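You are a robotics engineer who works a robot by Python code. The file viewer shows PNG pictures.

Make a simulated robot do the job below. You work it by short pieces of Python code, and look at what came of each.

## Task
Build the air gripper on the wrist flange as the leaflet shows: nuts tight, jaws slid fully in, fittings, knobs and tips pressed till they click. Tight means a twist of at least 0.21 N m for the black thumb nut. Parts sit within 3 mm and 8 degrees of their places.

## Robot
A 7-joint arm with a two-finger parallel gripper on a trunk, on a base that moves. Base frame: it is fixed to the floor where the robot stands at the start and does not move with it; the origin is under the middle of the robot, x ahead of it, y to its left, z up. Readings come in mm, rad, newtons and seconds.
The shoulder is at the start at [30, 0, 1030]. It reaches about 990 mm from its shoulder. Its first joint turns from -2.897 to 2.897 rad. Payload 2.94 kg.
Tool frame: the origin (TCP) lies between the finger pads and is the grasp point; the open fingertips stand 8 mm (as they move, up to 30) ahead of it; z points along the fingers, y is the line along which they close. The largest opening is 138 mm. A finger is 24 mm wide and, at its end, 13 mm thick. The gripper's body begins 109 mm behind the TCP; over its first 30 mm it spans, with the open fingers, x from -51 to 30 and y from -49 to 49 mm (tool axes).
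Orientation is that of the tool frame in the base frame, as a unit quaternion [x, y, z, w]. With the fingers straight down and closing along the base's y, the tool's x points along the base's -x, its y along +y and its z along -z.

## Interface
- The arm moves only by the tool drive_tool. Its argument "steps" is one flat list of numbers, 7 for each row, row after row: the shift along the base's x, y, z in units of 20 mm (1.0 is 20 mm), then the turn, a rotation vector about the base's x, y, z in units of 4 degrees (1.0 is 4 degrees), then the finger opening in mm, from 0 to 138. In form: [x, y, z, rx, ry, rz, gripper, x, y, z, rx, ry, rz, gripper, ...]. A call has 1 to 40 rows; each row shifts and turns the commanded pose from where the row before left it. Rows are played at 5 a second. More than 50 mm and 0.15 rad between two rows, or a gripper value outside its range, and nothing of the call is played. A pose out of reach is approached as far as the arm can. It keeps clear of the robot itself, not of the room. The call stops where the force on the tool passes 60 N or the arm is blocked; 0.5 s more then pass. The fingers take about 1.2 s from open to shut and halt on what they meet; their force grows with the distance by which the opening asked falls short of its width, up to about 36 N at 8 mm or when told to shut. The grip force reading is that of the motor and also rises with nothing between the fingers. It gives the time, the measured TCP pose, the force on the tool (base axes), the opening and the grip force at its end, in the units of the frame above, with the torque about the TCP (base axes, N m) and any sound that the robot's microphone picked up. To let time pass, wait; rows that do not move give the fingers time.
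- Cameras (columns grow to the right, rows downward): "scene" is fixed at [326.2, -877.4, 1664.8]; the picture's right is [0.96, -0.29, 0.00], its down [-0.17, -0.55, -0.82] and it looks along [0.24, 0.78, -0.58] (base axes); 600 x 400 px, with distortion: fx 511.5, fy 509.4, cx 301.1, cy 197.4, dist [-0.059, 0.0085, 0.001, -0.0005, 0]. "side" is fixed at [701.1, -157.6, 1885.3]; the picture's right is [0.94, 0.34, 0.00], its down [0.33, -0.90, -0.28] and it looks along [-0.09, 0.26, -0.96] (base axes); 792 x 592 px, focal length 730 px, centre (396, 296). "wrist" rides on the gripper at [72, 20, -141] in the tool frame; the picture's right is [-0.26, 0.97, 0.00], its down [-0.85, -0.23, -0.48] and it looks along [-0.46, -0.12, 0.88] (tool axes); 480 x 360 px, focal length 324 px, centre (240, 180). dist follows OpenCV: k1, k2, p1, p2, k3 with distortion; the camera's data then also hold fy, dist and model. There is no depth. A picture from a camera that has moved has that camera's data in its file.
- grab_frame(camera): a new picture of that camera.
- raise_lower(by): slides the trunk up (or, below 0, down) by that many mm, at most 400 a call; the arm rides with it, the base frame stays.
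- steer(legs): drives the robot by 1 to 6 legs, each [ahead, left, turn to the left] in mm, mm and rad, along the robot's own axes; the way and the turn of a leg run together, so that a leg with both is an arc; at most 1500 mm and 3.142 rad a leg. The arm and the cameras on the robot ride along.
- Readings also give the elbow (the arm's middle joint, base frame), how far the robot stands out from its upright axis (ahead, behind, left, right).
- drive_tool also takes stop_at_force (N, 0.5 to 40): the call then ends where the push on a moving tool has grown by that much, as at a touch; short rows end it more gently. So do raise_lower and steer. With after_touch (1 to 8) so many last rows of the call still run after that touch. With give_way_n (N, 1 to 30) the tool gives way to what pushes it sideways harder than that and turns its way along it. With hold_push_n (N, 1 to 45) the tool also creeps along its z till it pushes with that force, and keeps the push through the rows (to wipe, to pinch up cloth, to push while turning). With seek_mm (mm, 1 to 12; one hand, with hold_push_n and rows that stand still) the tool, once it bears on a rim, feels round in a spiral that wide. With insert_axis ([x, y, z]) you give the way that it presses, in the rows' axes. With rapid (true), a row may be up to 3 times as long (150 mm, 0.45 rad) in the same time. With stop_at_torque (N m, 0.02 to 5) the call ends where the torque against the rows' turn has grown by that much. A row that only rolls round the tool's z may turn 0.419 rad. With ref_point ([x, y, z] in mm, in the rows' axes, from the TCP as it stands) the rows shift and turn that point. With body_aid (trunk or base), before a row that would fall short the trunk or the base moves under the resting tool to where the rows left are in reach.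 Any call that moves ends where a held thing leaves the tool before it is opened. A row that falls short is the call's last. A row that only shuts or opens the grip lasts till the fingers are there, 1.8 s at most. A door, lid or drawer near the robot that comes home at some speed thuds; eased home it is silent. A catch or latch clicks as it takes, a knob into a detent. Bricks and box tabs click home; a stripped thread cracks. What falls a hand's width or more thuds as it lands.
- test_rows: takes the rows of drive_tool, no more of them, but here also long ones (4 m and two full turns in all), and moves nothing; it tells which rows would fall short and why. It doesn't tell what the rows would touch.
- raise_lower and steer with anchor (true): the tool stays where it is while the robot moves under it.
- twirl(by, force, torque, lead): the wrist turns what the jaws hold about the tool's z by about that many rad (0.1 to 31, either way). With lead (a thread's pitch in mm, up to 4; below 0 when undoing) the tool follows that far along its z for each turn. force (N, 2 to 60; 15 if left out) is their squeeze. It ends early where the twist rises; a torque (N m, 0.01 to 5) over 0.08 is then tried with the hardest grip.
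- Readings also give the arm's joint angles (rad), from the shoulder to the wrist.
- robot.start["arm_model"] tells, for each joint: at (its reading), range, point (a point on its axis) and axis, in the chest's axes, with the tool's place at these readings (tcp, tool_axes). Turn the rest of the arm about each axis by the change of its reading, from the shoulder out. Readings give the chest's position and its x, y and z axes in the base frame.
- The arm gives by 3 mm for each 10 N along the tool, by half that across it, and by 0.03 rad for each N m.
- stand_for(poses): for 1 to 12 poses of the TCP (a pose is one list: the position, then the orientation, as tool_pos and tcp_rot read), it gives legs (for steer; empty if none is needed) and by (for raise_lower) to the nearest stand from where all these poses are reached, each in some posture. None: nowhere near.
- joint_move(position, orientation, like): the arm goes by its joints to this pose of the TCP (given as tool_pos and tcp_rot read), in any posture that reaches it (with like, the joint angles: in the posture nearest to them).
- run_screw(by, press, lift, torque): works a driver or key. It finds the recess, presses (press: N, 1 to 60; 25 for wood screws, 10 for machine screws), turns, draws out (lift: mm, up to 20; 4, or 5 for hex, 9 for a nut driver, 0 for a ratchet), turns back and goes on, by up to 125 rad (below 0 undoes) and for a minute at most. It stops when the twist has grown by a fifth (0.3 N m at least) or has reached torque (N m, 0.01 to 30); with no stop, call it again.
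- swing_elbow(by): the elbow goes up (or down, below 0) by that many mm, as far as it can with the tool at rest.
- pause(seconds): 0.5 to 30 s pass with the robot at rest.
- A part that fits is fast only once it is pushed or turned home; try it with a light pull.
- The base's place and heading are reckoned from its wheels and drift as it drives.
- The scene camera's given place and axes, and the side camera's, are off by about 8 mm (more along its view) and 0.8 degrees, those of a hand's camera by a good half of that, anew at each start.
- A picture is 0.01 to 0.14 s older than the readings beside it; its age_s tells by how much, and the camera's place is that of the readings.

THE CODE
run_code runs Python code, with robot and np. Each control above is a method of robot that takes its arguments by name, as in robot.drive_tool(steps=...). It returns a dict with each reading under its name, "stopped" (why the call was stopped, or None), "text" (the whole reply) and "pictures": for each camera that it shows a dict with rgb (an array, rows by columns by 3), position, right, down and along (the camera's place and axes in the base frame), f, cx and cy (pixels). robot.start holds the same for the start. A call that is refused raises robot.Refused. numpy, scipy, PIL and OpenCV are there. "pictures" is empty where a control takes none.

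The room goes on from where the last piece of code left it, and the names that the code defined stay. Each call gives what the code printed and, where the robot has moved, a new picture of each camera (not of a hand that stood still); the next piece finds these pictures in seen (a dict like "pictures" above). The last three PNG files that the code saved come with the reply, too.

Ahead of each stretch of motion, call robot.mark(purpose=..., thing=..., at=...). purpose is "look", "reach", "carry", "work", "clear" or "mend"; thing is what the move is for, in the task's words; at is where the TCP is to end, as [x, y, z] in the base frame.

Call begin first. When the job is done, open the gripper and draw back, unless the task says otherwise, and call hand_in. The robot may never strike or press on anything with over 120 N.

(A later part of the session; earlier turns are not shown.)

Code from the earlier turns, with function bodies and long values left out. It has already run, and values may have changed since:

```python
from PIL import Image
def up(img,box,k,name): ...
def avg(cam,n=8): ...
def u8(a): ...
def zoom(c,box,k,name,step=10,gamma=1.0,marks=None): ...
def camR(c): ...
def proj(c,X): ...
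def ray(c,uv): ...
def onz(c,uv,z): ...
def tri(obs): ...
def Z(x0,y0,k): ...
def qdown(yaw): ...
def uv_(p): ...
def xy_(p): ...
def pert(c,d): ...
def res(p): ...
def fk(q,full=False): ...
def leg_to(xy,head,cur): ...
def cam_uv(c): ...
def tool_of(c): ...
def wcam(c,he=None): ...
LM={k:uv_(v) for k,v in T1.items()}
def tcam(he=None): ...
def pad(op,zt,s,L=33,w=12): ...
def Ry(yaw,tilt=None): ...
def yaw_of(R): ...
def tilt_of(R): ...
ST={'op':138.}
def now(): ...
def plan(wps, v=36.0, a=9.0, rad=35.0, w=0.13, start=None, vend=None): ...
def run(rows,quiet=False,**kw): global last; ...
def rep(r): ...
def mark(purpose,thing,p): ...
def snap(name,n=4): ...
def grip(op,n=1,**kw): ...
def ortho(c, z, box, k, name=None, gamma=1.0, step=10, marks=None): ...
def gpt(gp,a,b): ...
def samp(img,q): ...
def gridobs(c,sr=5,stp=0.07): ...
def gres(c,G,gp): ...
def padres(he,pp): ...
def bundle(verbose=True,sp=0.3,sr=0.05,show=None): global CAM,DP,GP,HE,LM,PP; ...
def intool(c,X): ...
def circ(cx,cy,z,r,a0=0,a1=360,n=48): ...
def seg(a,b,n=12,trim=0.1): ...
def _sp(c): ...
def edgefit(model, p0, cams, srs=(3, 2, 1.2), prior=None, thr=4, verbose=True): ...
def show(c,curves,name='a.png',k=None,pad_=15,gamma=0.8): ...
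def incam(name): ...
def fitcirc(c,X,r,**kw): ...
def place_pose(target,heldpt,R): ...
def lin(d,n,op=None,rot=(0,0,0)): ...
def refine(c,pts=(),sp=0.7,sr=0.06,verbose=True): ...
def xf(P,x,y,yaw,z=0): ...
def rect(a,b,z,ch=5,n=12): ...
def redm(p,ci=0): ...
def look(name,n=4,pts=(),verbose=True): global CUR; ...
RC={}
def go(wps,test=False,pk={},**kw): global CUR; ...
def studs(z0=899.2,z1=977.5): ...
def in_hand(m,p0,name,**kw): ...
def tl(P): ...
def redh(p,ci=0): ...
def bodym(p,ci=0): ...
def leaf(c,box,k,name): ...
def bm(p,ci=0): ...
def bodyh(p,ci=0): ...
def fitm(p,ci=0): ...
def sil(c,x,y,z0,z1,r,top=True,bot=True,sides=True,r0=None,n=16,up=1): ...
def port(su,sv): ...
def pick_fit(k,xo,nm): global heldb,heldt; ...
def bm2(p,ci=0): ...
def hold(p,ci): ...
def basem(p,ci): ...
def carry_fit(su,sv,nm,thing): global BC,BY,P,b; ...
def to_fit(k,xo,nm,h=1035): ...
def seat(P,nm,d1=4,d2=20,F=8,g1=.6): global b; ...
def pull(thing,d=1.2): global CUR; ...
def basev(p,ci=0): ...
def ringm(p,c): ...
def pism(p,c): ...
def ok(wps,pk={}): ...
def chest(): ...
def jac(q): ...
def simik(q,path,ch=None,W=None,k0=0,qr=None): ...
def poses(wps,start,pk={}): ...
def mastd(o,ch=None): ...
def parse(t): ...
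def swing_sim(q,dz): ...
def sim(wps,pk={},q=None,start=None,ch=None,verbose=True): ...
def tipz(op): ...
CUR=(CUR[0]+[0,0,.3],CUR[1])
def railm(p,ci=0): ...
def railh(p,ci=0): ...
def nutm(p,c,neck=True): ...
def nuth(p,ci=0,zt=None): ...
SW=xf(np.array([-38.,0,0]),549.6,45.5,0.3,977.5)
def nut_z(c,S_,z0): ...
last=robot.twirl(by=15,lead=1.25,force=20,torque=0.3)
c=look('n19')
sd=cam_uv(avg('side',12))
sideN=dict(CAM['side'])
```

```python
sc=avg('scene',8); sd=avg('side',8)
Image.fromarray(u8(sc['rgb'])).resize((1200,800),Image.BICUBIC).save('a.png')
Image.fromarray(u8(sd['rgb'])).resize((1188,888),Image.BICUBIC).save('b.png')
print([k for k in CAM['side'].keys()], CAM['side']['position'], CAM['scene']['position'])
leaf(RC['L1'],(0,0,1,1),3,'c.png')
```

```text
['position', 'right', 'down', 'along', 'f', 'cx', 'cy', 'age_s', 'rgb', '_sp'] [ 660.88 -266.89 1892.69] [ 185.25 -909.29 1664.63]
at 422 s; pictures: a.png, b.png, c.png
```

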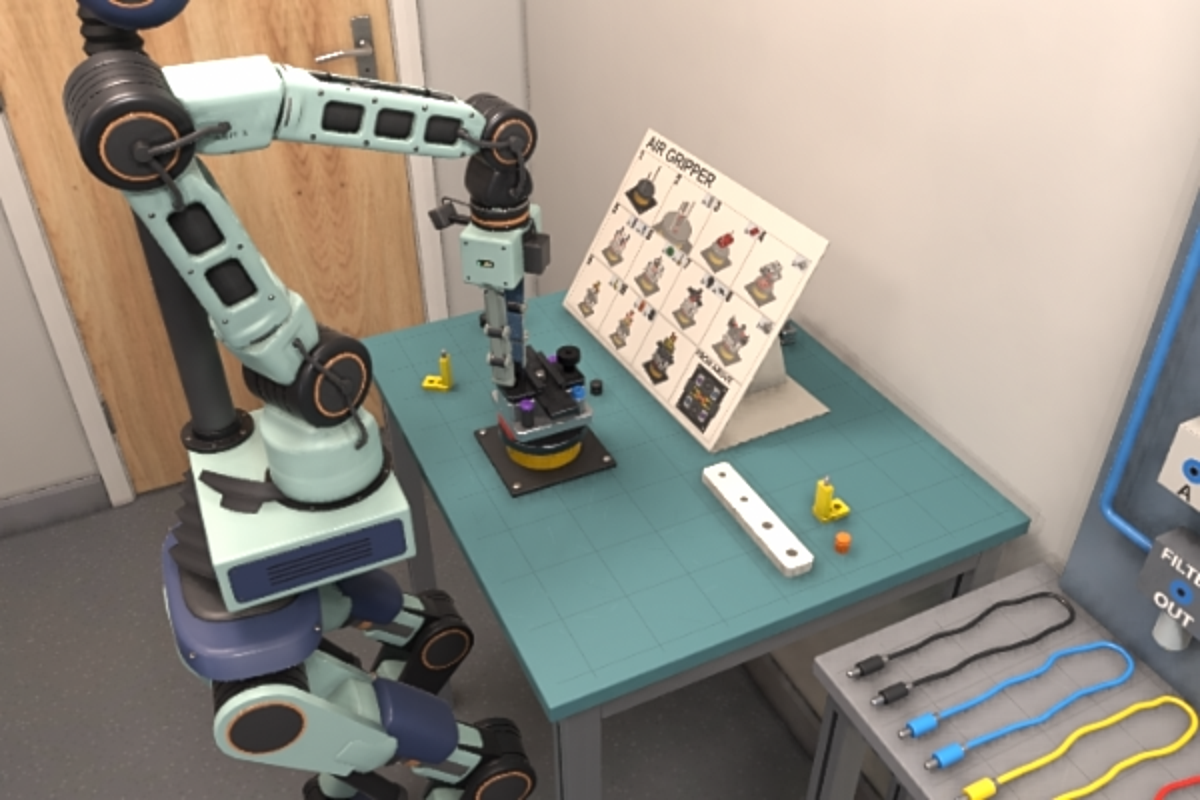

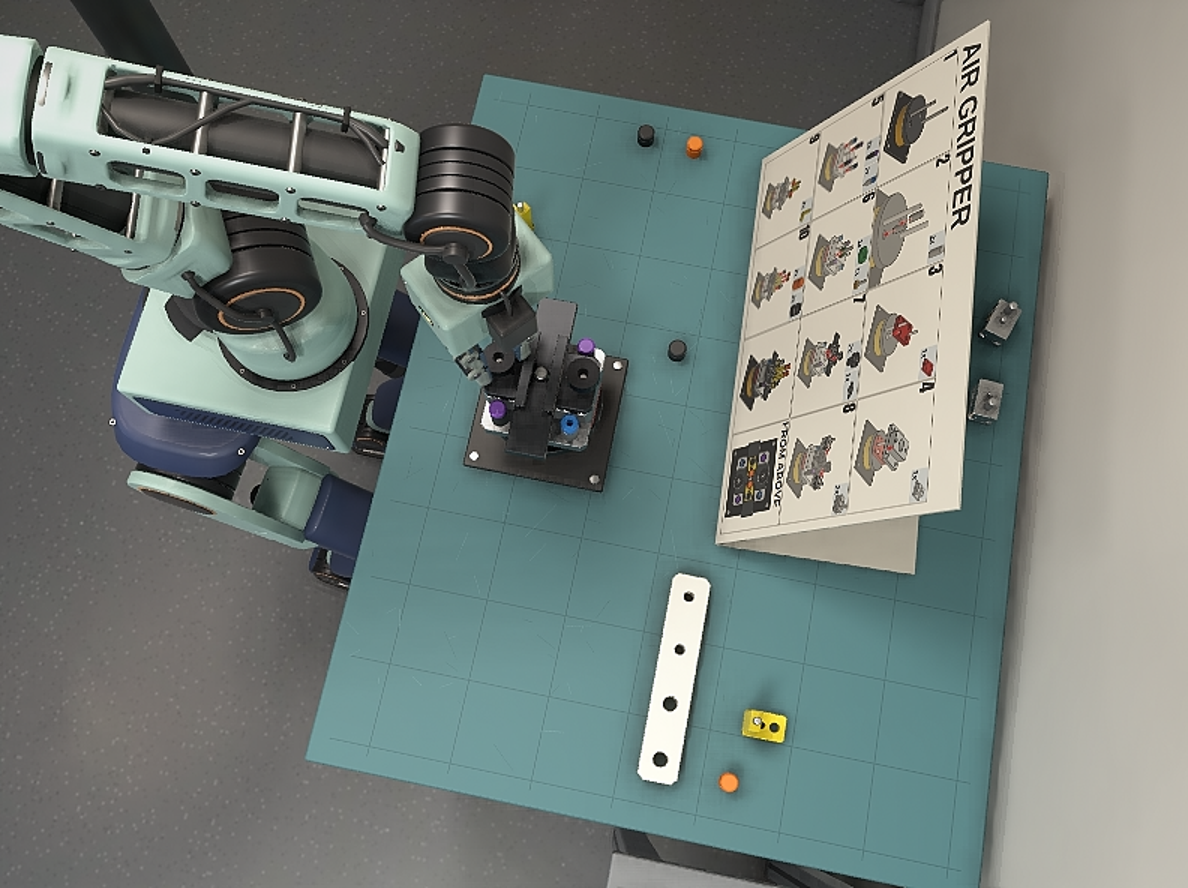

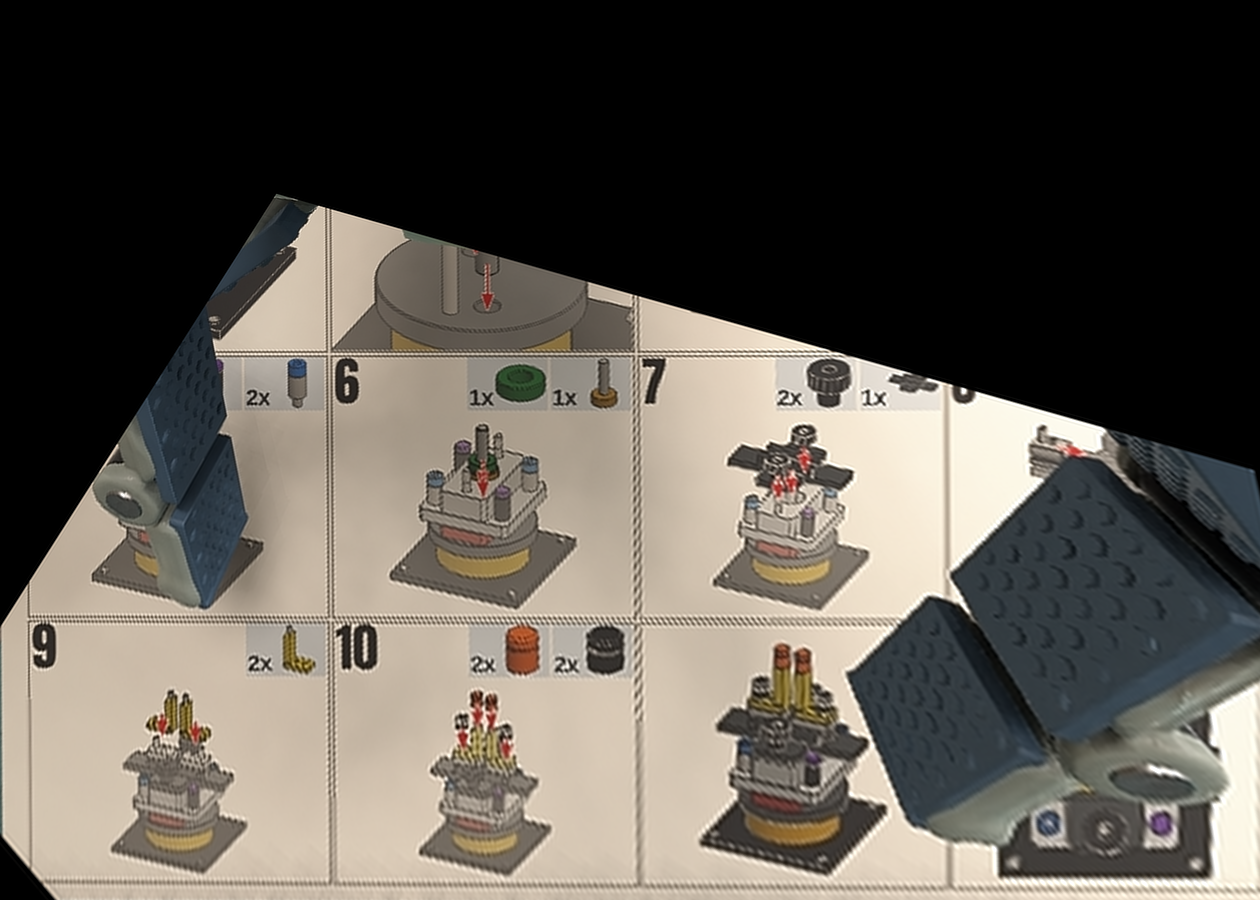

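```python
sd=avg('side',24); SD=dict(CAM['side']); SD['rgb']=sd['rgb']; SD.pop('_sp',None)
zoom(SD,(635,185,695,295),10,'a.png')
# which stored pictures see step 8 best
TL,TR,BL=LM['leafTL'],LM['leafTR'],LM['leafBL']
def lp(a,b): return TL+a*(TR-TL)+b*(BL-TL)
res=[]
for k,c in RC.items():
    for nm,(a,b) in dict(s8=(.87,.55),fa=(.87,.85),s9=(.13,.85)).items():
        X=lp(a,b); q=proj(c,X); d=(X-c['position'])@c['along']
        if d>0 and 10<q[0]<470 and 10<q[1]<350: res.append((nm,k,int(d),q.round()))
for r in sorted(res,key=lambda r:(r[0],r[2])): print(r)
```

```text
('fa', 'n2a', 205, array([424., 304.]))
('fa', 'n2', 205, array([424., 303.]))
('fa', 'f15', 232, array([229., 318.]))
('fa', 'n1', 232, array([401., 274.]))
('fa', 'n8', 243, array([10., 55.]))
('fa', 'n7', 245, array([12., 57.]))
('fa', 'f18', 250, array([ 19., 182.]))
('fa', 'f14', 252, array([231., 293.]))
('fa', 'f17', 262, array([ 30., 173.]))
('fa', 'f16', 267, array([ 34., 173.]))
('fa', 'f19', 275, array([243., 325.]))
('fa', 'q4', 301, array([ 61., 263.]))
('fa', 'q5', 302, array([ 61., 261.]))
('fa', 'r5', 306, array([254., 349.]))
('fa', 'L1', 311, array([ 53., 230.]))
('fa', 'b4', 316, array([254., 340.]))
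('fa', 'q3', 323, array([ 74., 244.]))
('fa', 'p5', 335, array([149., 297.]))
('fa', 'n9', 336, array([173., 264.]))
('fa', 'n10', 341, array([207., 273.]))
('fa', 'n11', 341, array([209., 274.]))
('fa', 'n19', 342, array([414., 269.]))
('fa', 'n18', 343, array([412., 271.]))
('fa', 'n6', 347, array([206., 266.]))
('fa', 'r4', 362, array([252., 296.]))
('fa', 'r3', 366, array([250., 293.]))
('fa', 'p4', 372, array([157., 268.]))
('fa', 'p3', 374, array([156., 267.]))
('fa', 'b3', 377, array([251., 286.]))
('fa', 'q1b', 377, array([240., 307.]))
('s8', 'L1', 261, array([ 46., 328.]))
('s8', 'q3', 270, array([ 11., 338.]))
('s9', 'L1', 238, array([361.,  58.]))
('s9', 'b1', 249, array([190., 312.]))
('s9', 'n9', 350, array([460., 292.]))
('s9', 'n5', 358, array([ 26., 288.]))
('s9', 'f10', 361, array([155., 348.]))
('s9', 'p5', 365, array([426., 336.]))
('s9', 'n4', 368, array([ 31., 280.]))
('s9', 'n3', 369, array([ 32., 280.]))
('s9', 'f3', 372, array([158., 337.]))
('s9', 'n16', 380, array([ 24., 318.]))
('s9', 'n8', 384, array([106., 333.]))
('s9', 'n7', 389, array([111., 331.]))
('s9', 'n15', 389, array([ 28., 311.]))
('s9', 'n14', 393, array([ 31., 308.]))
('s9', 'p4', 402, array([408., 306.]))
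('s9', 'p3', 404, array([406., 305.]))
at 422 s; pictures: a.png
```

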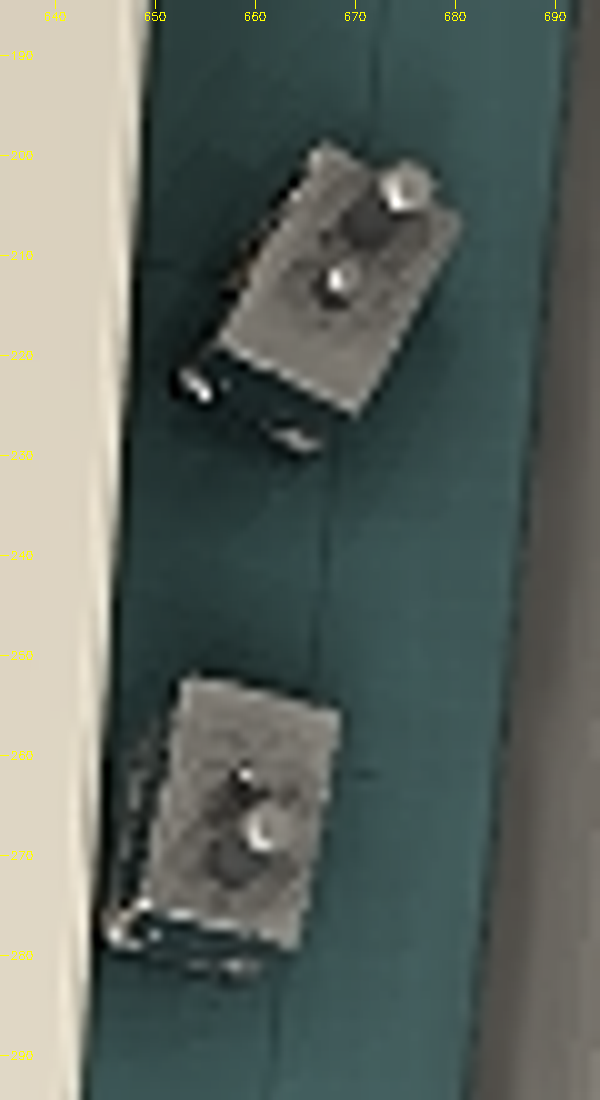

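```python
leaf(RC['L1'],(0.74,0.38,1,0.7),8,'a.png')
leaf(RC['f15'],(0.5,0.66,1,1),6,'b.png')
leaf(RC['L1'],(0,0.68,0.75,1),4.5,'c.png')
```

```text
at 422 s; pictures: a.png, b.png, c.png
```

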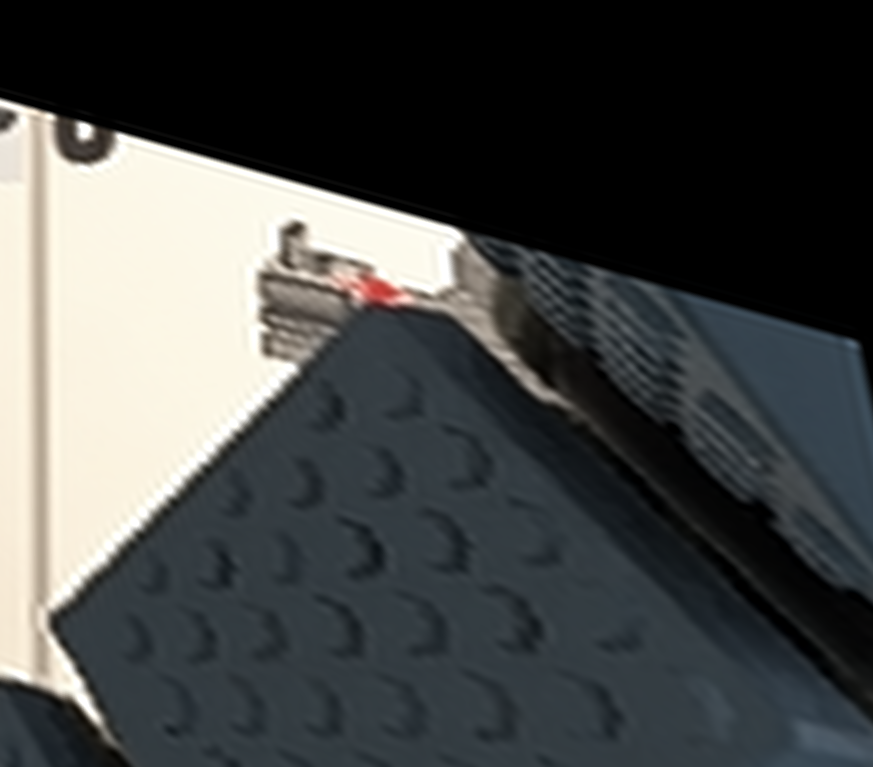

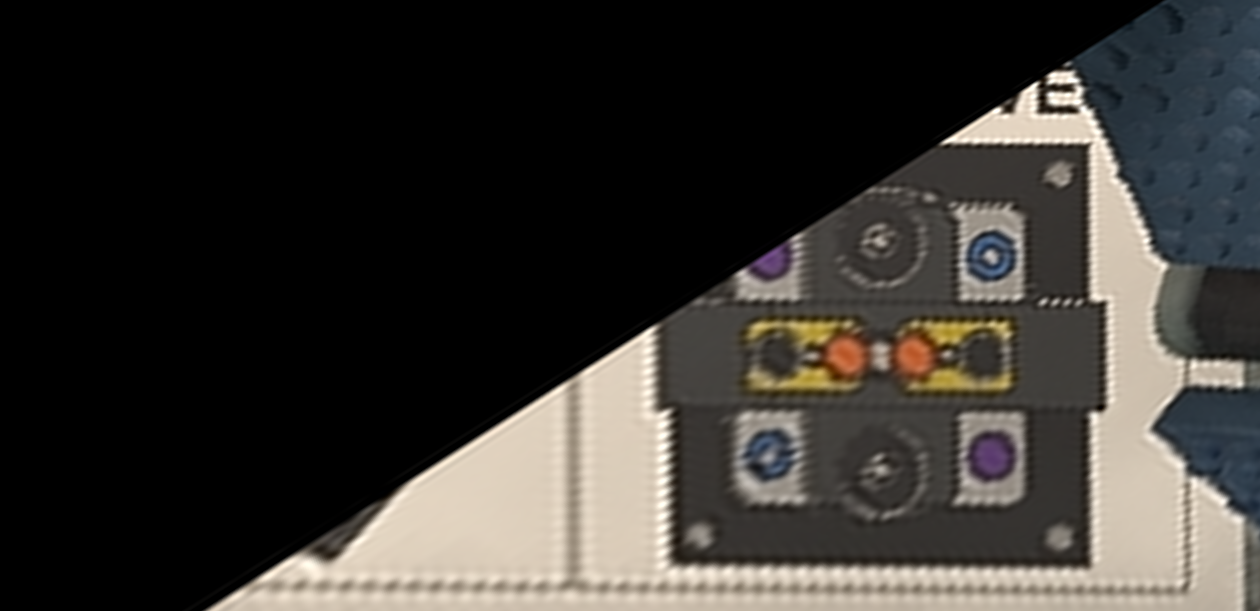

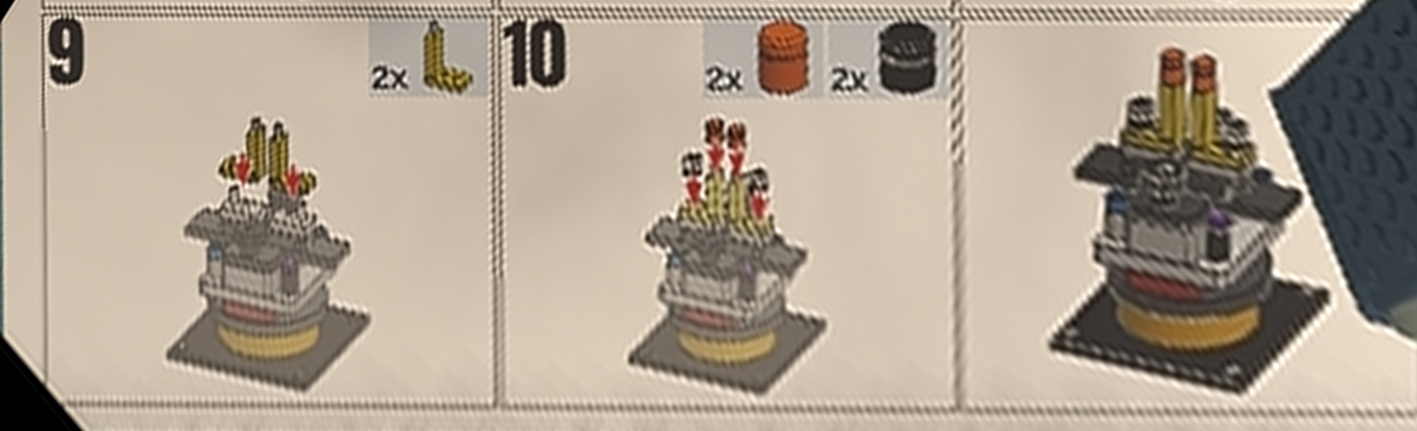

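```python
c=RC['n12']; z=Z(150,200,5)
print('floor corner',onz(c,z(538,485),0))
# planes through the vertical corner line
S=CAM['scene']; zs=Z(200,0,5)
def hray(c,uv): d=ray(c,uv); return c['position'][:2],d[:2]/np.linalg.norm(d[:2])
L=[hray(c,z(538,485)),hray(c,z(545,795)),hray(S,zs(308,0)),hray(S,zs(342,740))]
for i in (0,1):
  for j in (2,3):
    p,d=L[i];q,e=L[j]; t=np.linalg.solve(np.c_[d,-e],q-p); print(p+t[0]*d)
zoom(SD,(560,0,792,300),4,'a.png',step=20,gamma=.7)
zoom(sc,(400,150,600,400),4,'b.png',step=20,gamma=.7)
```

```text
floor corner [1018.68 1310.15    0.  ]
[1064.78 1389.35]
[1061.32 1383.41]
[1037.   1316.77]
[1033.8  1311.39]
at 422 s; pictures: a.png, b.png
```

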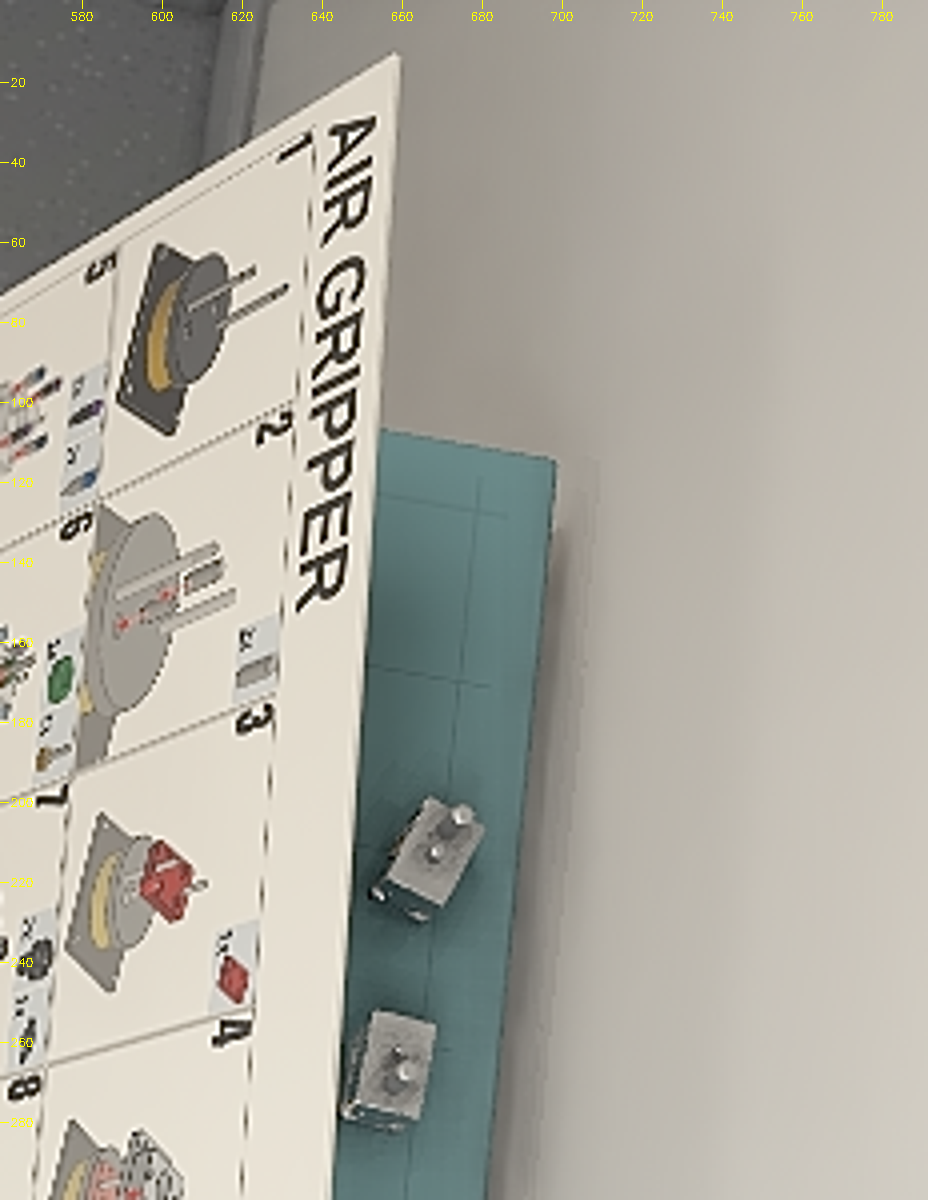

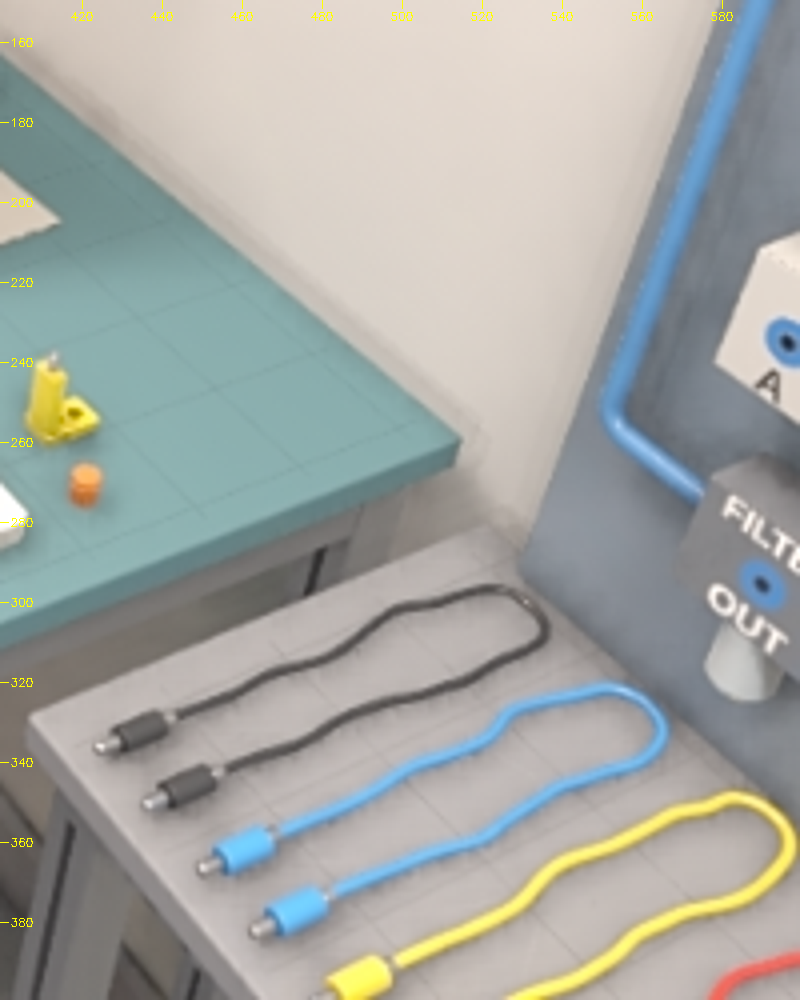

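```python
print(onz(SD,(612,15),0),onz(SD,(624,15),100),onz(SD,(620,15),100))
SC=dict(CAM['scene']); SC['rgb']=sc['rgb']; SC.pop('_sp',None)
p,R=CUR
def tb(x0,x1,y0,y1,z): return p+np.array([[x0,y0,z],[x1,y0,z],[x1,y1,z],[x0,y1,z],[x0,y0,z]])@R.T
cs=[tb(-51,30,-49,49,-109),tb(-51,30,-49,49,-139),tb(-51,30,-49,49,-180),p+circ(0,0,-202,36)@R.T]
show(SD,cs,'a.png',pad_=40); show(SC,cs,'b.png',pad_=50);
```

```text
[1018.85 1256.67    0.  ] [1033.65 1183.08  100.  ] [1022.41 1180.78  100.  ]
at 422 s; pictures: a.png, b.png
```

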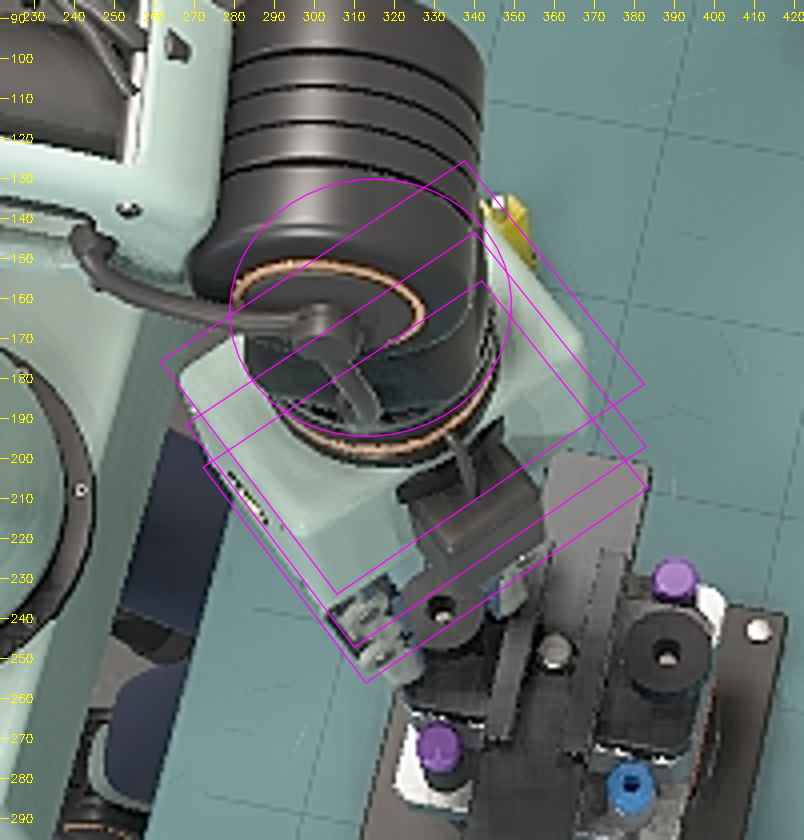

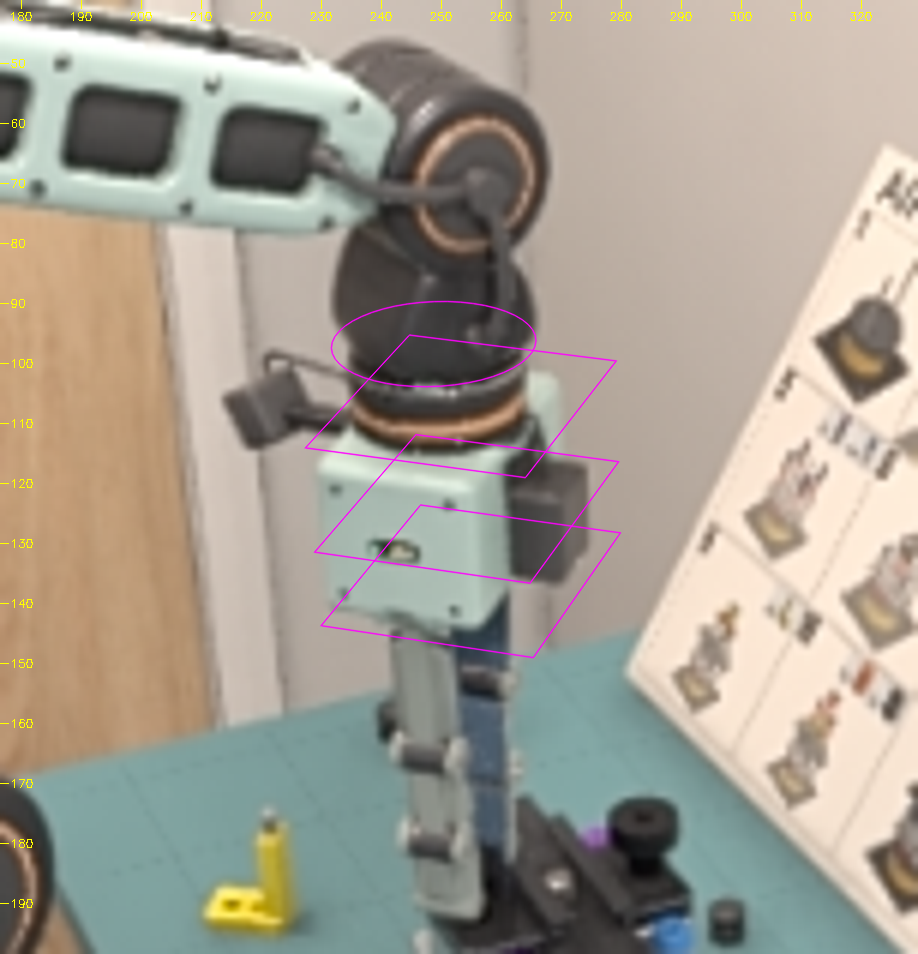

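```python
WALL=1033.
def hand_pts(op=44,held=False):
    P=[]
    for z in(-109,-130,-150,-180):
        for x,y in[(-30,-46),(-30,46),(30,-46),(30,46),(-51,-24),(-51,24),(0,-47),(0,47)]: P.append((x,y,z))
    for z in np.linspace(-109,tipz(op),6):
        w=op/2+13+(8 if z<0 else 0)
        for x in(-14,14):
            for s in(1,-1): P.append((x,s*max(w,35 if z<-40 else 0),z))
    for d in np.array(np.meshgrid([-1,1],[-1,1],[-1,1])).reshape(3,-1).T: P.append(np.array([72,20,-145.])+d*[19,19,22])
    if held:
        for x in(-25,25):
            for y in(-12,12): P.append((x,y,46))
    return np.array(P,float)
def leafdist(X):
    X=np.atleast_2d(X); t=(X[:,1]+44)/418; out=[]
    for x,tt in zip(X,t):
        tc=np.clip(tt,0,1); T=np.array([889.2-24*tc+4,1114.]); B=np.array([736.9-21.3*tc,850]); Rr=np.array([928-23*tc,850]); p=x[[0,2]]
        def sd(a,b): s=np.clip((p-a)@(b-a)/((b-a)@(b-a)),0,1); return np.linalg.norm(p-a-s*(b-a))
        d=min(sd(B,T),sd(T,Rr)); cr=lambda a,b:(b[0]-a[0])*(p[1]-a[1])-(b[1]-a[1])*(p[0]-a[0])
        if cr(B,T)<0 and cr(T,Rr)<0: d=-d
        dv=abs(tt-tc)*418
        out.append(np.hypot(max(d,0),dv) if dv>0 else d)
    return np.array(out)
def clear(wps,pk={},q=None,start=None,ch=None,op=44,held=False):
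    ch=ch or chest(); ps=poses(wps,start or CUR,pk); o=simik(last['joint angles'] if q is None else q,ps,ch); H=hand_pts(op,held)
    for (p,R),oo in zip(ps,o):
        X=p+H@R.T; pts=fk(oo[:7],True)[2]@ch[1].T+ch[0]; e,w=pts[3],pts[5]; F=seg(e,w,15,0); Wn=seg(w,p-R[:,2]*180,5,0); ec=(e-ch[0])@ch[1]
        print(p.round(),'hand-leaf %4.0f wall %4.0f | fore %4.0f wrist %4.0f wall %4.0f | elbow'%(leafdist(X).min(),WALL-X[:,0].max(),leafdist(F).min()-30,leafdist(Wn).min()-38,WALL-Wn[:,0].max()-40),ec.round(),'d %.0f'%np.linalg.norm(w-pts[1]),oo[:7].round(2))
    return o
ch=chest(); ch2=(ch[0]+[0,0,135],ch[1]); st=(CUR[0]+[0,0,135],CUR[1])
J2=np.array([972.4,134.3,893.7])
wpsA=[((700,90,1185),Ry(20,(0,-4,0)),44),((945,134,1185),Ry(86,(0,-12,0)),44),((962,134.3,1060),Ry(86,(0,-5,0)),44),((966,134.3,960),Ry(86,(0,-2,0)),44)]
print(Ry(86,(0,-12,0))[:,2])
o=clear(wpsA,dict(rad=60),start=st,ch=ch2)
```

```text
[ 0.21  0.   -0.98]
[ 514.   47. 1145.] hand-leaf  293 wall  463 | fore  450 wrist  391 wall  477 | elbow [-78. -82. 335.] d 342 [-0.53 -0.47 -0.48  2.34 -0.22  1.24  0.87]
[ 523.   49. 1147.] hand-leaf  287 wall  455 | fore  445 wrist  384 wall  469 | elbow [-70. -81. 338.] d 348 [-0.55 -0.44 -0.5   2.31 -0.22  1.23  0.83]
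[ 538.   52. 1150.] hand-leaf  278 wall  440 | fore  437 wrist  374 wall  456 | elbow [-56. -78. 342.] d 359 [-0.59 -0.41 -0.52  2.28 -0.21  1.22  0.75]
[ 557.   57. 1155.] hand-leaf  264 wall  420 | fore  427 wrist  361 wall  438 | elbow [-38. -73. 348.] d 374 [-0.63 -0.35 -0.56  2.23 -0.2   1.21  0.64]
[ 580.   62. 1159.] hand-leaf  250 wall  400 | fore  416 wrist  346 wall  417 | elbow [-19. -64. 353.] d 391 [-0.68 -0.3  -0.6   2.17 -0.19  1.2   0.5 ]
[ 602.   67. 1164.] hand-leaf  236 wall  380 | fore  405 wrist  332 wall  397 | elbow [ -0. -54. 356.] d 409 [-0.72 -0.24 -0.64  2.11 -0.16  1.2   0.36]
[ 624.   72. 1169.] hand-leaf  222 wall  361 | fore  396 wrist  319 wall  376 | elbow [ 18. -41. 359.] d 427 [-0.76 -0.18 -0.68  2.05 -0.13  1.19  0.21]
[ 646.   77. 1173.] hand-leaf  209 wall  341 | fore  387 wrist  307 wall  356 | elbow [ 36. -26. 361.] d 445 [-0.78 -0.11 -0.72  1.99 -0.09  1.19  0.05]
[ 668.   83. 1178.] hand-leaf  189 wall  317 | fore  379 wrist  296 wall  335 | elbow [ 54.  -9. 361.] d 463 [-0.79 -0.04 -0.76  1.92 -0.04  1.19 -0.12]
[ 691.   88. 1182.] hand-leaf  168 wall  294 | fore  370 wrist  284 wall  314 | elbow [ 73.   9. 359.] d 482 [-0.79  0.03 -0.78  1.85  0.02  1.2  -0.29]
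[ 716.   93. 1184.] hand-leaf  144 wall  270 | fore  361 wrist  272 wall  291 | elbow [ 93.  27. 355.] d 500 [-0.77  0.11 -0.79  1.78  0.08  1.21 -0.46]
[ 741.   97. 1185.] hand-leaf  120 wall  246 | fore  351 wrist  259 wall  268 | elbow [115.  43. 349.] d 519 [-0.73  0.19 -0.78  1.7   0.13  1.21 -0.62]
[ 768.  102. 1185.] hand-leaf   94 wall  222 | fore  341 wrist  246 wall  244 | elbow [136.  57. 341.] d 538 [-0.68  0.26 -0.75  1.62  0.18  1.22 -0.77]
[ 795.  107. 1185.] hand-leaf   70 wall  198 | fore  332 wrist  235 wall  220 | elbow [158.  66. 332.] d 557 [-0.63  0.33 -0.72  1.54  0.22  1.23 -0.91]
[ 821.  112. 1185.] hand-leaf   53 wall  172 | fore  325 wrist  226 wall  196 | elbow [179.  72. 321.] d 576 [-0.58  0.4  -0.69  1.45  0.25  1.24 -1.04]
[ 848.  117. 1185.] hand-leaf   48 wall  144 | fore  318 wrist  219 wall  173 | elbow [201.  76. 310.] d 596 [-0.53  0.46 -0.65  1.36  0.28  1.26 -1.16]
[ 875.  121. 1185.] hand-leaf   47 wall  116 | fore  313 wrist  213 wall  149 | elbow [222.  77. 297.] d 615 [-0.48  0.53 -0.61  1.25  0.3   1.28 -1.28]
[ 901.  126. 1185.] hand-leaf   37 wall   89 | fore  310 wrist  210 wall  125 | elbow [244.  75. 281.] d 635 [-0.42  0.6  -0.58  1.14  0.32  1.3  -1.4 ]
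[ 924.  130. 1179.] hand-leaf   31 wall   67 | fore  302 wrist  204 wall  103 | elbow [266.  73. 265.] d 652 [-0.37  0.67 -0.54  1.03  0.34  1.33 -1.49]
[ 941.  133. 1163.] hand-leaf   30 wall   51 | fore  286 wrist  189 wall   85 | elbow [284.  71. 247.] d 662 [-0.34  0.73 -0.52  0.95  0.35  1.34 -1.55]
[ 951.  134. 1137.] hand-leaf   35 wall   42 | fore  261 wrist  166 wall   71 | elbow [300.  70. 230.] d 668 [-0.31  0.8  -0.5   0.91  0.36  1.34 -1.58]
[ 956.  134. 1103.] hand-leaf   27 wall   37 | fore  229 wrist  137 wall   60 | elbow [314.  71. 213.] d 670 [-0.3   0.86 -0.48  0.89  0.37  1.33 -1.58]
[ 960.  134. 1068.] hand-leaf   27 wall   32 | fore  198 wrist  108 wall   51 | elbow [326.  71. 195.] d 672 [-0.29  0.92 -0.47  0.88  0.38  1.32 -1.58]
[ 963.  134. 1033.] hand-leaf   26 wall   28 | fore  166 wrist   81 wall   44 | elbow [337.  71. 177.] d 673 [-0.28  0.97 -0.46  0.87  0.39  1.3  -1.58]
[ 964.  134. 1002.] hand-leaf   23 wall   26 | fore  138 wrist   60 wall   39 | elbow [346.  71. 161.] d 674 [-0.27  1.02 -0.45  0.86  0.4   1.27 -1.58]
[965. 134. 979.] hand-leaf   22 wall   25 | fore  118 wrist   49 wall   36 | elbow [352.  71. 149.] d 675 [-0.26  1.06 -0.45  0.85  0.41  1.25 -1.59]
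[966. 134. 965.] hand-leaf   21 wall   23 | fore  105 wrist   44 wall   34 | elbow [355.  71. 141.] d 676 [-0.26  1.08 -0.44  0.85  0.41  1.24 -1.59]
[966. 134. 960.] hand-leaf   20 wall   23 | fore  101 wrist   43 wall   33 | elbow [357.  71. 138.] d 676 [-0.26  1.09 -0.44  0.84  0.41  1.24 -1.59]
at 422 s; pictures: none, as the robot has not moved
```

```python
mark('clear','thumb nut',CUR[0]+[0,0,135])
grip(44)
last=robot.raise_lower(by=135); rep(last); print(last['joint angles'],chest()[0],last['trunk travel left'] if 'trunk travel left' in last else '')
c=look('j0'); print(CUR[0],yaw_of(CUR[1]))
Image.fromarray(u8(c['rgb'])).resize((960,720),Image.BICUBIC).save('a.png')
```

```text
t 422.6 p [ 510.94   45.95 1010.16] yaw -41.49 tilt [0.19 0.33] F [ 0.45 -0.37  0.7 ] M [-0.03 -0.04  0.02] op 44.0 gf 0.1 | stop: None ['mean force: [0.07, -0.04, -0.03]', "joints allow a turn about the tool's z of: [1.92, -5.061]", 'stops so far: 3']
t 424.8 p [ 510.59   46.69 1144.13] yaw -41.41 tilt [0.25 0.42] F [ 0.52 -0.58  0.7 ] M [ 0.    0.02 -0.04] op 44.0 gf 0.0 | stop: None ['stops so far: 3']
[-0.525, -0.475, -0.48, 2.349, -0.222, 1.234, 0.888] [ 256.94   78.56 1168.1 ] 
refine [ 0.68 -0.69 -0.3  -0.01 -0.04 -0.07] tcp shift [ 0.71 -0.77 -0.26] n 424 res 0.06
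[ 511.29   45.92 1143.87] -41.48320621970114
at 425 s; pictures: scene, wrist, side, a.png
```

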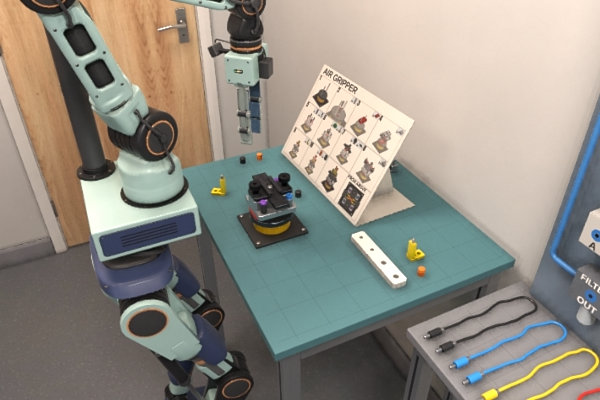

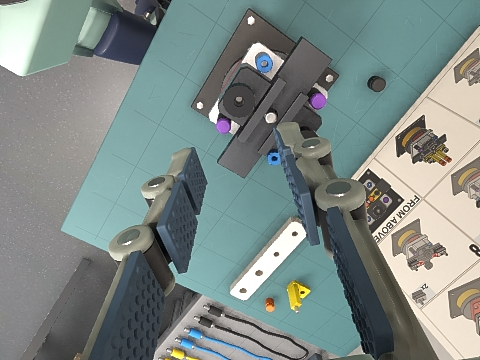

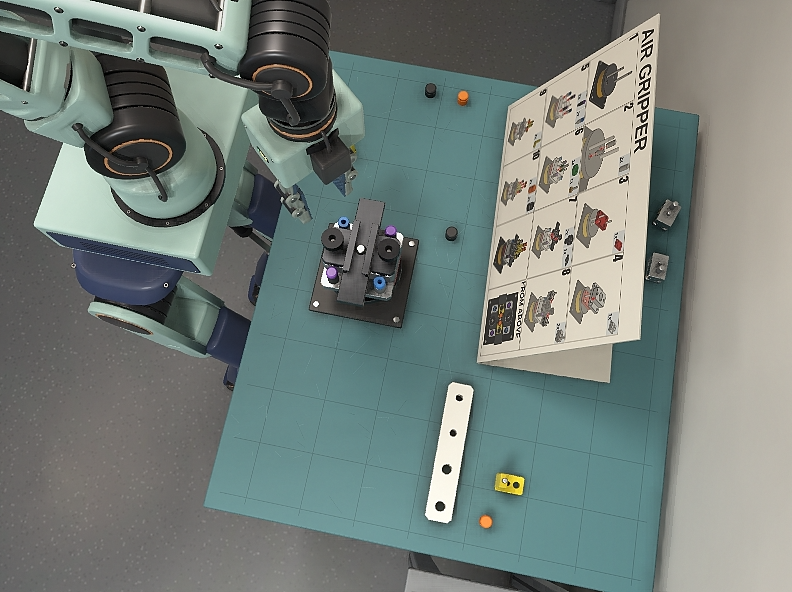

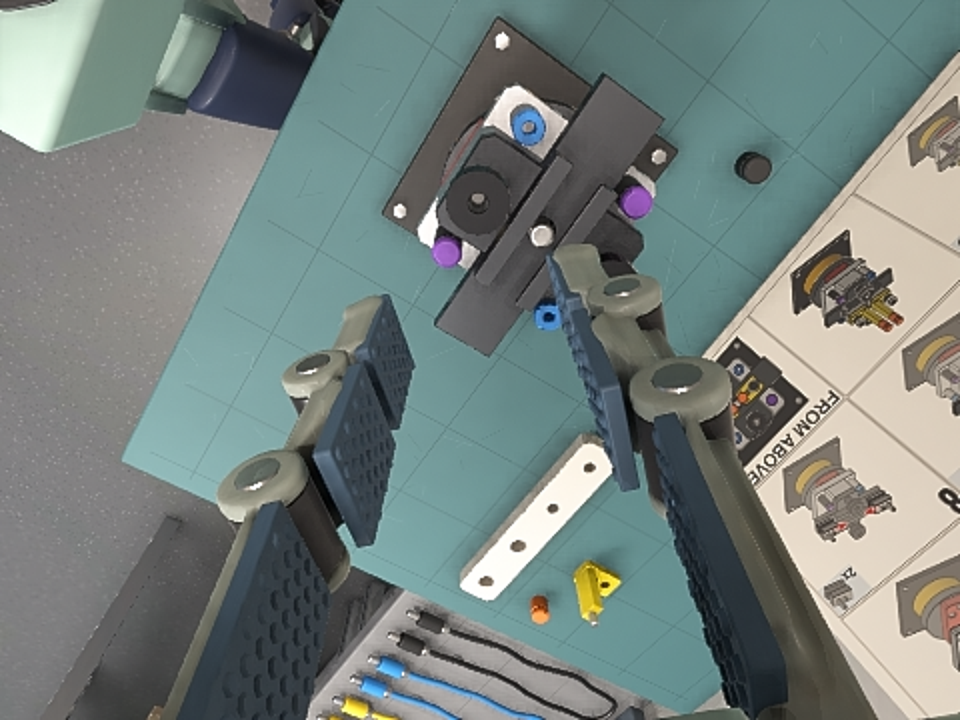

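```python
c=look('j0',n=16)
leaf(c,(0.74,0.38,1,0.7),8,'a.png')
ch=chest()
wpsA=[((700,90,1185),Ry(20,(0,-4,0)),44),((945,134,1188),Ry(86,(0,-12,0)),44),((962,134.3,1060),Ry(86,(0,-5,0)),44),((968,134.3,950),Ry(86,(0,-2,0)),44)]
print(ok(wpsA,dict(rad=60))); o=sim(wpsA,dict(rad=60)); print(last['text'])
```

```text
refine [ 0.69 -0.69 -0.3  -0.01 -0.04 -0.07] tcp shift [ 0.71 -0.77 -0.26] n 423 res 0.06
True
elbow x [-78, -69, -56, -37, -18, 1, 19, 38, 56, 75, 96, 118, 140, 161, 183, 205, 227, 249, 270, 288, 303, 316, 328, 339, 348, 354, 358, 359] 
      y [-82, -81, -78, -73, -64, -53, -40, -25, -7, 11, 30, 46, 59, 68, 73, 76, 77, 75, 73, 71, 71, 72, 72, 72, 73, 72, 72, 72] q end [-0.26  1.11 -0.44  0.84  0.42  1.22 -1.59] q4max 2.34
time_s: 424.8
tool_pos: [498.8, 123.1, 1143.5]
tcp_rot: [0.282, 0.959, 0.0, -0.005]
wrist_force: [0.6, -0.5, 0.7]
moment: [0.0, 0.02, -0.04]
opening: 44.0
gripper_force: 0.0
joint angles: [-0.525, -0.475, -0.48, 2.349, -0.222, 1.234, 0.888]
elbow: [174.5, 20.9, 1504.2]
trunk travel left (down, up): [-388.0, 66.0]
robot x, y, heading: [240.9, 118.8, 0.149]
stands out: [310.0, 283.0, 283.0, 283.0]
chest position: [242.3, 116.1, 1168.1]
chest axes: [[0.9891, 0.1474, 0.0001], [-0.1474, 0.9891, 0.0], [-0.0001, 0.0, 1.0]]
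stops so far: 3
at 425 s; pictures: scene, wrist, side, a.png
```

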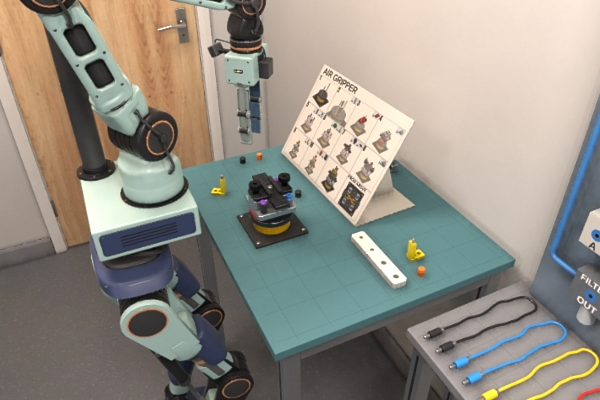

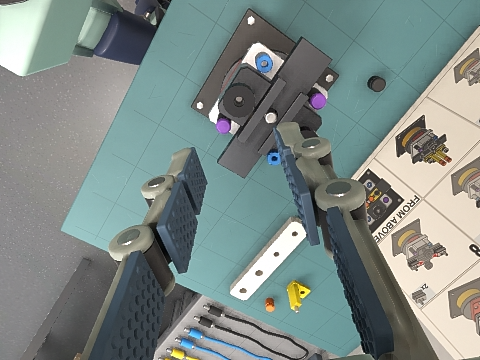

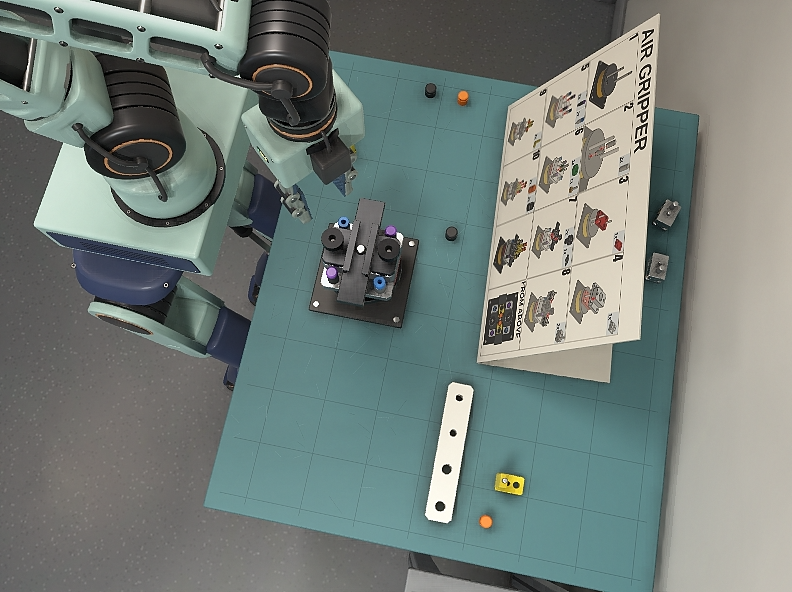

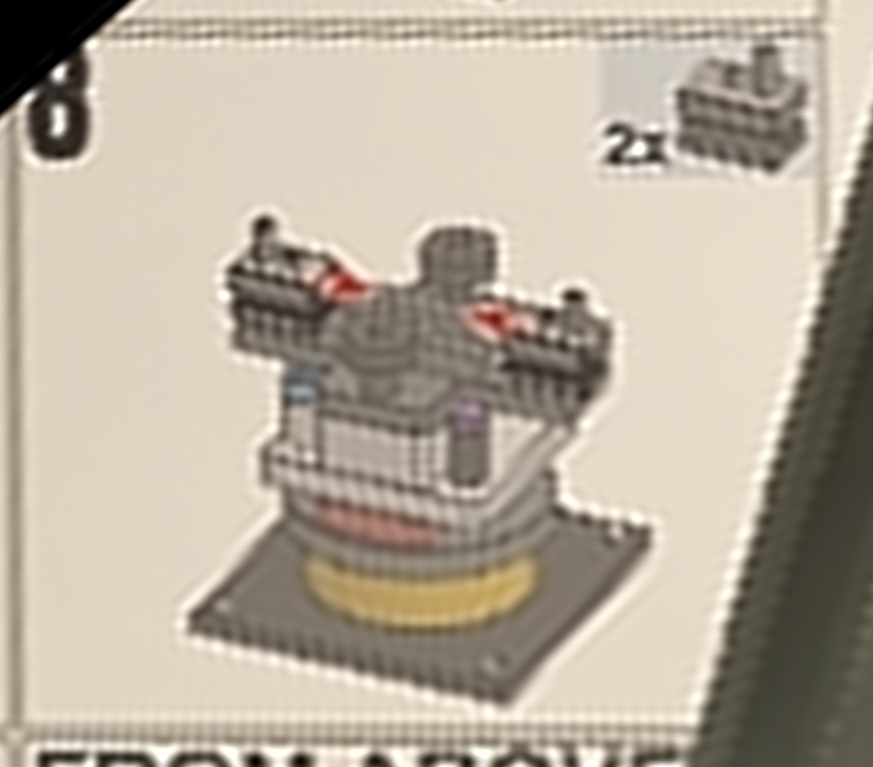

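```python
mark('reach','jaw',J2)
r=go(wpsA,pk=dict(rad=60)); print(last['joint angles'],chest()[0])
c=look('j1',n=12); print(CUR[0],yaw_of(CUR[1]),tilt_of(CUR[1]))
Image.fromarray(u8(255*(np.clip(c['rgb'],0,255)/255)**.8)).resize((1440,1080),Image.BICUBIC).save('a.png')
```

```text
t 430.9 p [966.16 133.85 952.33] yaw 86.25 tilt [ 0.31 -1.83] F [-0.59  0.09 -0.3 ] M [ 0.    0.01 -0.05] op 44.0 gf 0.0 | stop: None ["joints allow a turn about the tool's z of: [4.712, -1.571]", 'stops so far: 3']
[-0.253, 1.108, -0.429, 0.84, 0.41, 1.225, -1.592] [ 256.4    79.05 1167.9 ]
refine [ 1.36 -0.49 -0.71 -0.   -0.02  0.01] tcp shift [ 1.38 -0.49 -0.7 ] n 70 res 0.03
[967.55 133.36 951.63] 86.26008850692739 [ 0.3  -1.85]
at 431 s; pictures: scene, wrist, side, a.png
```

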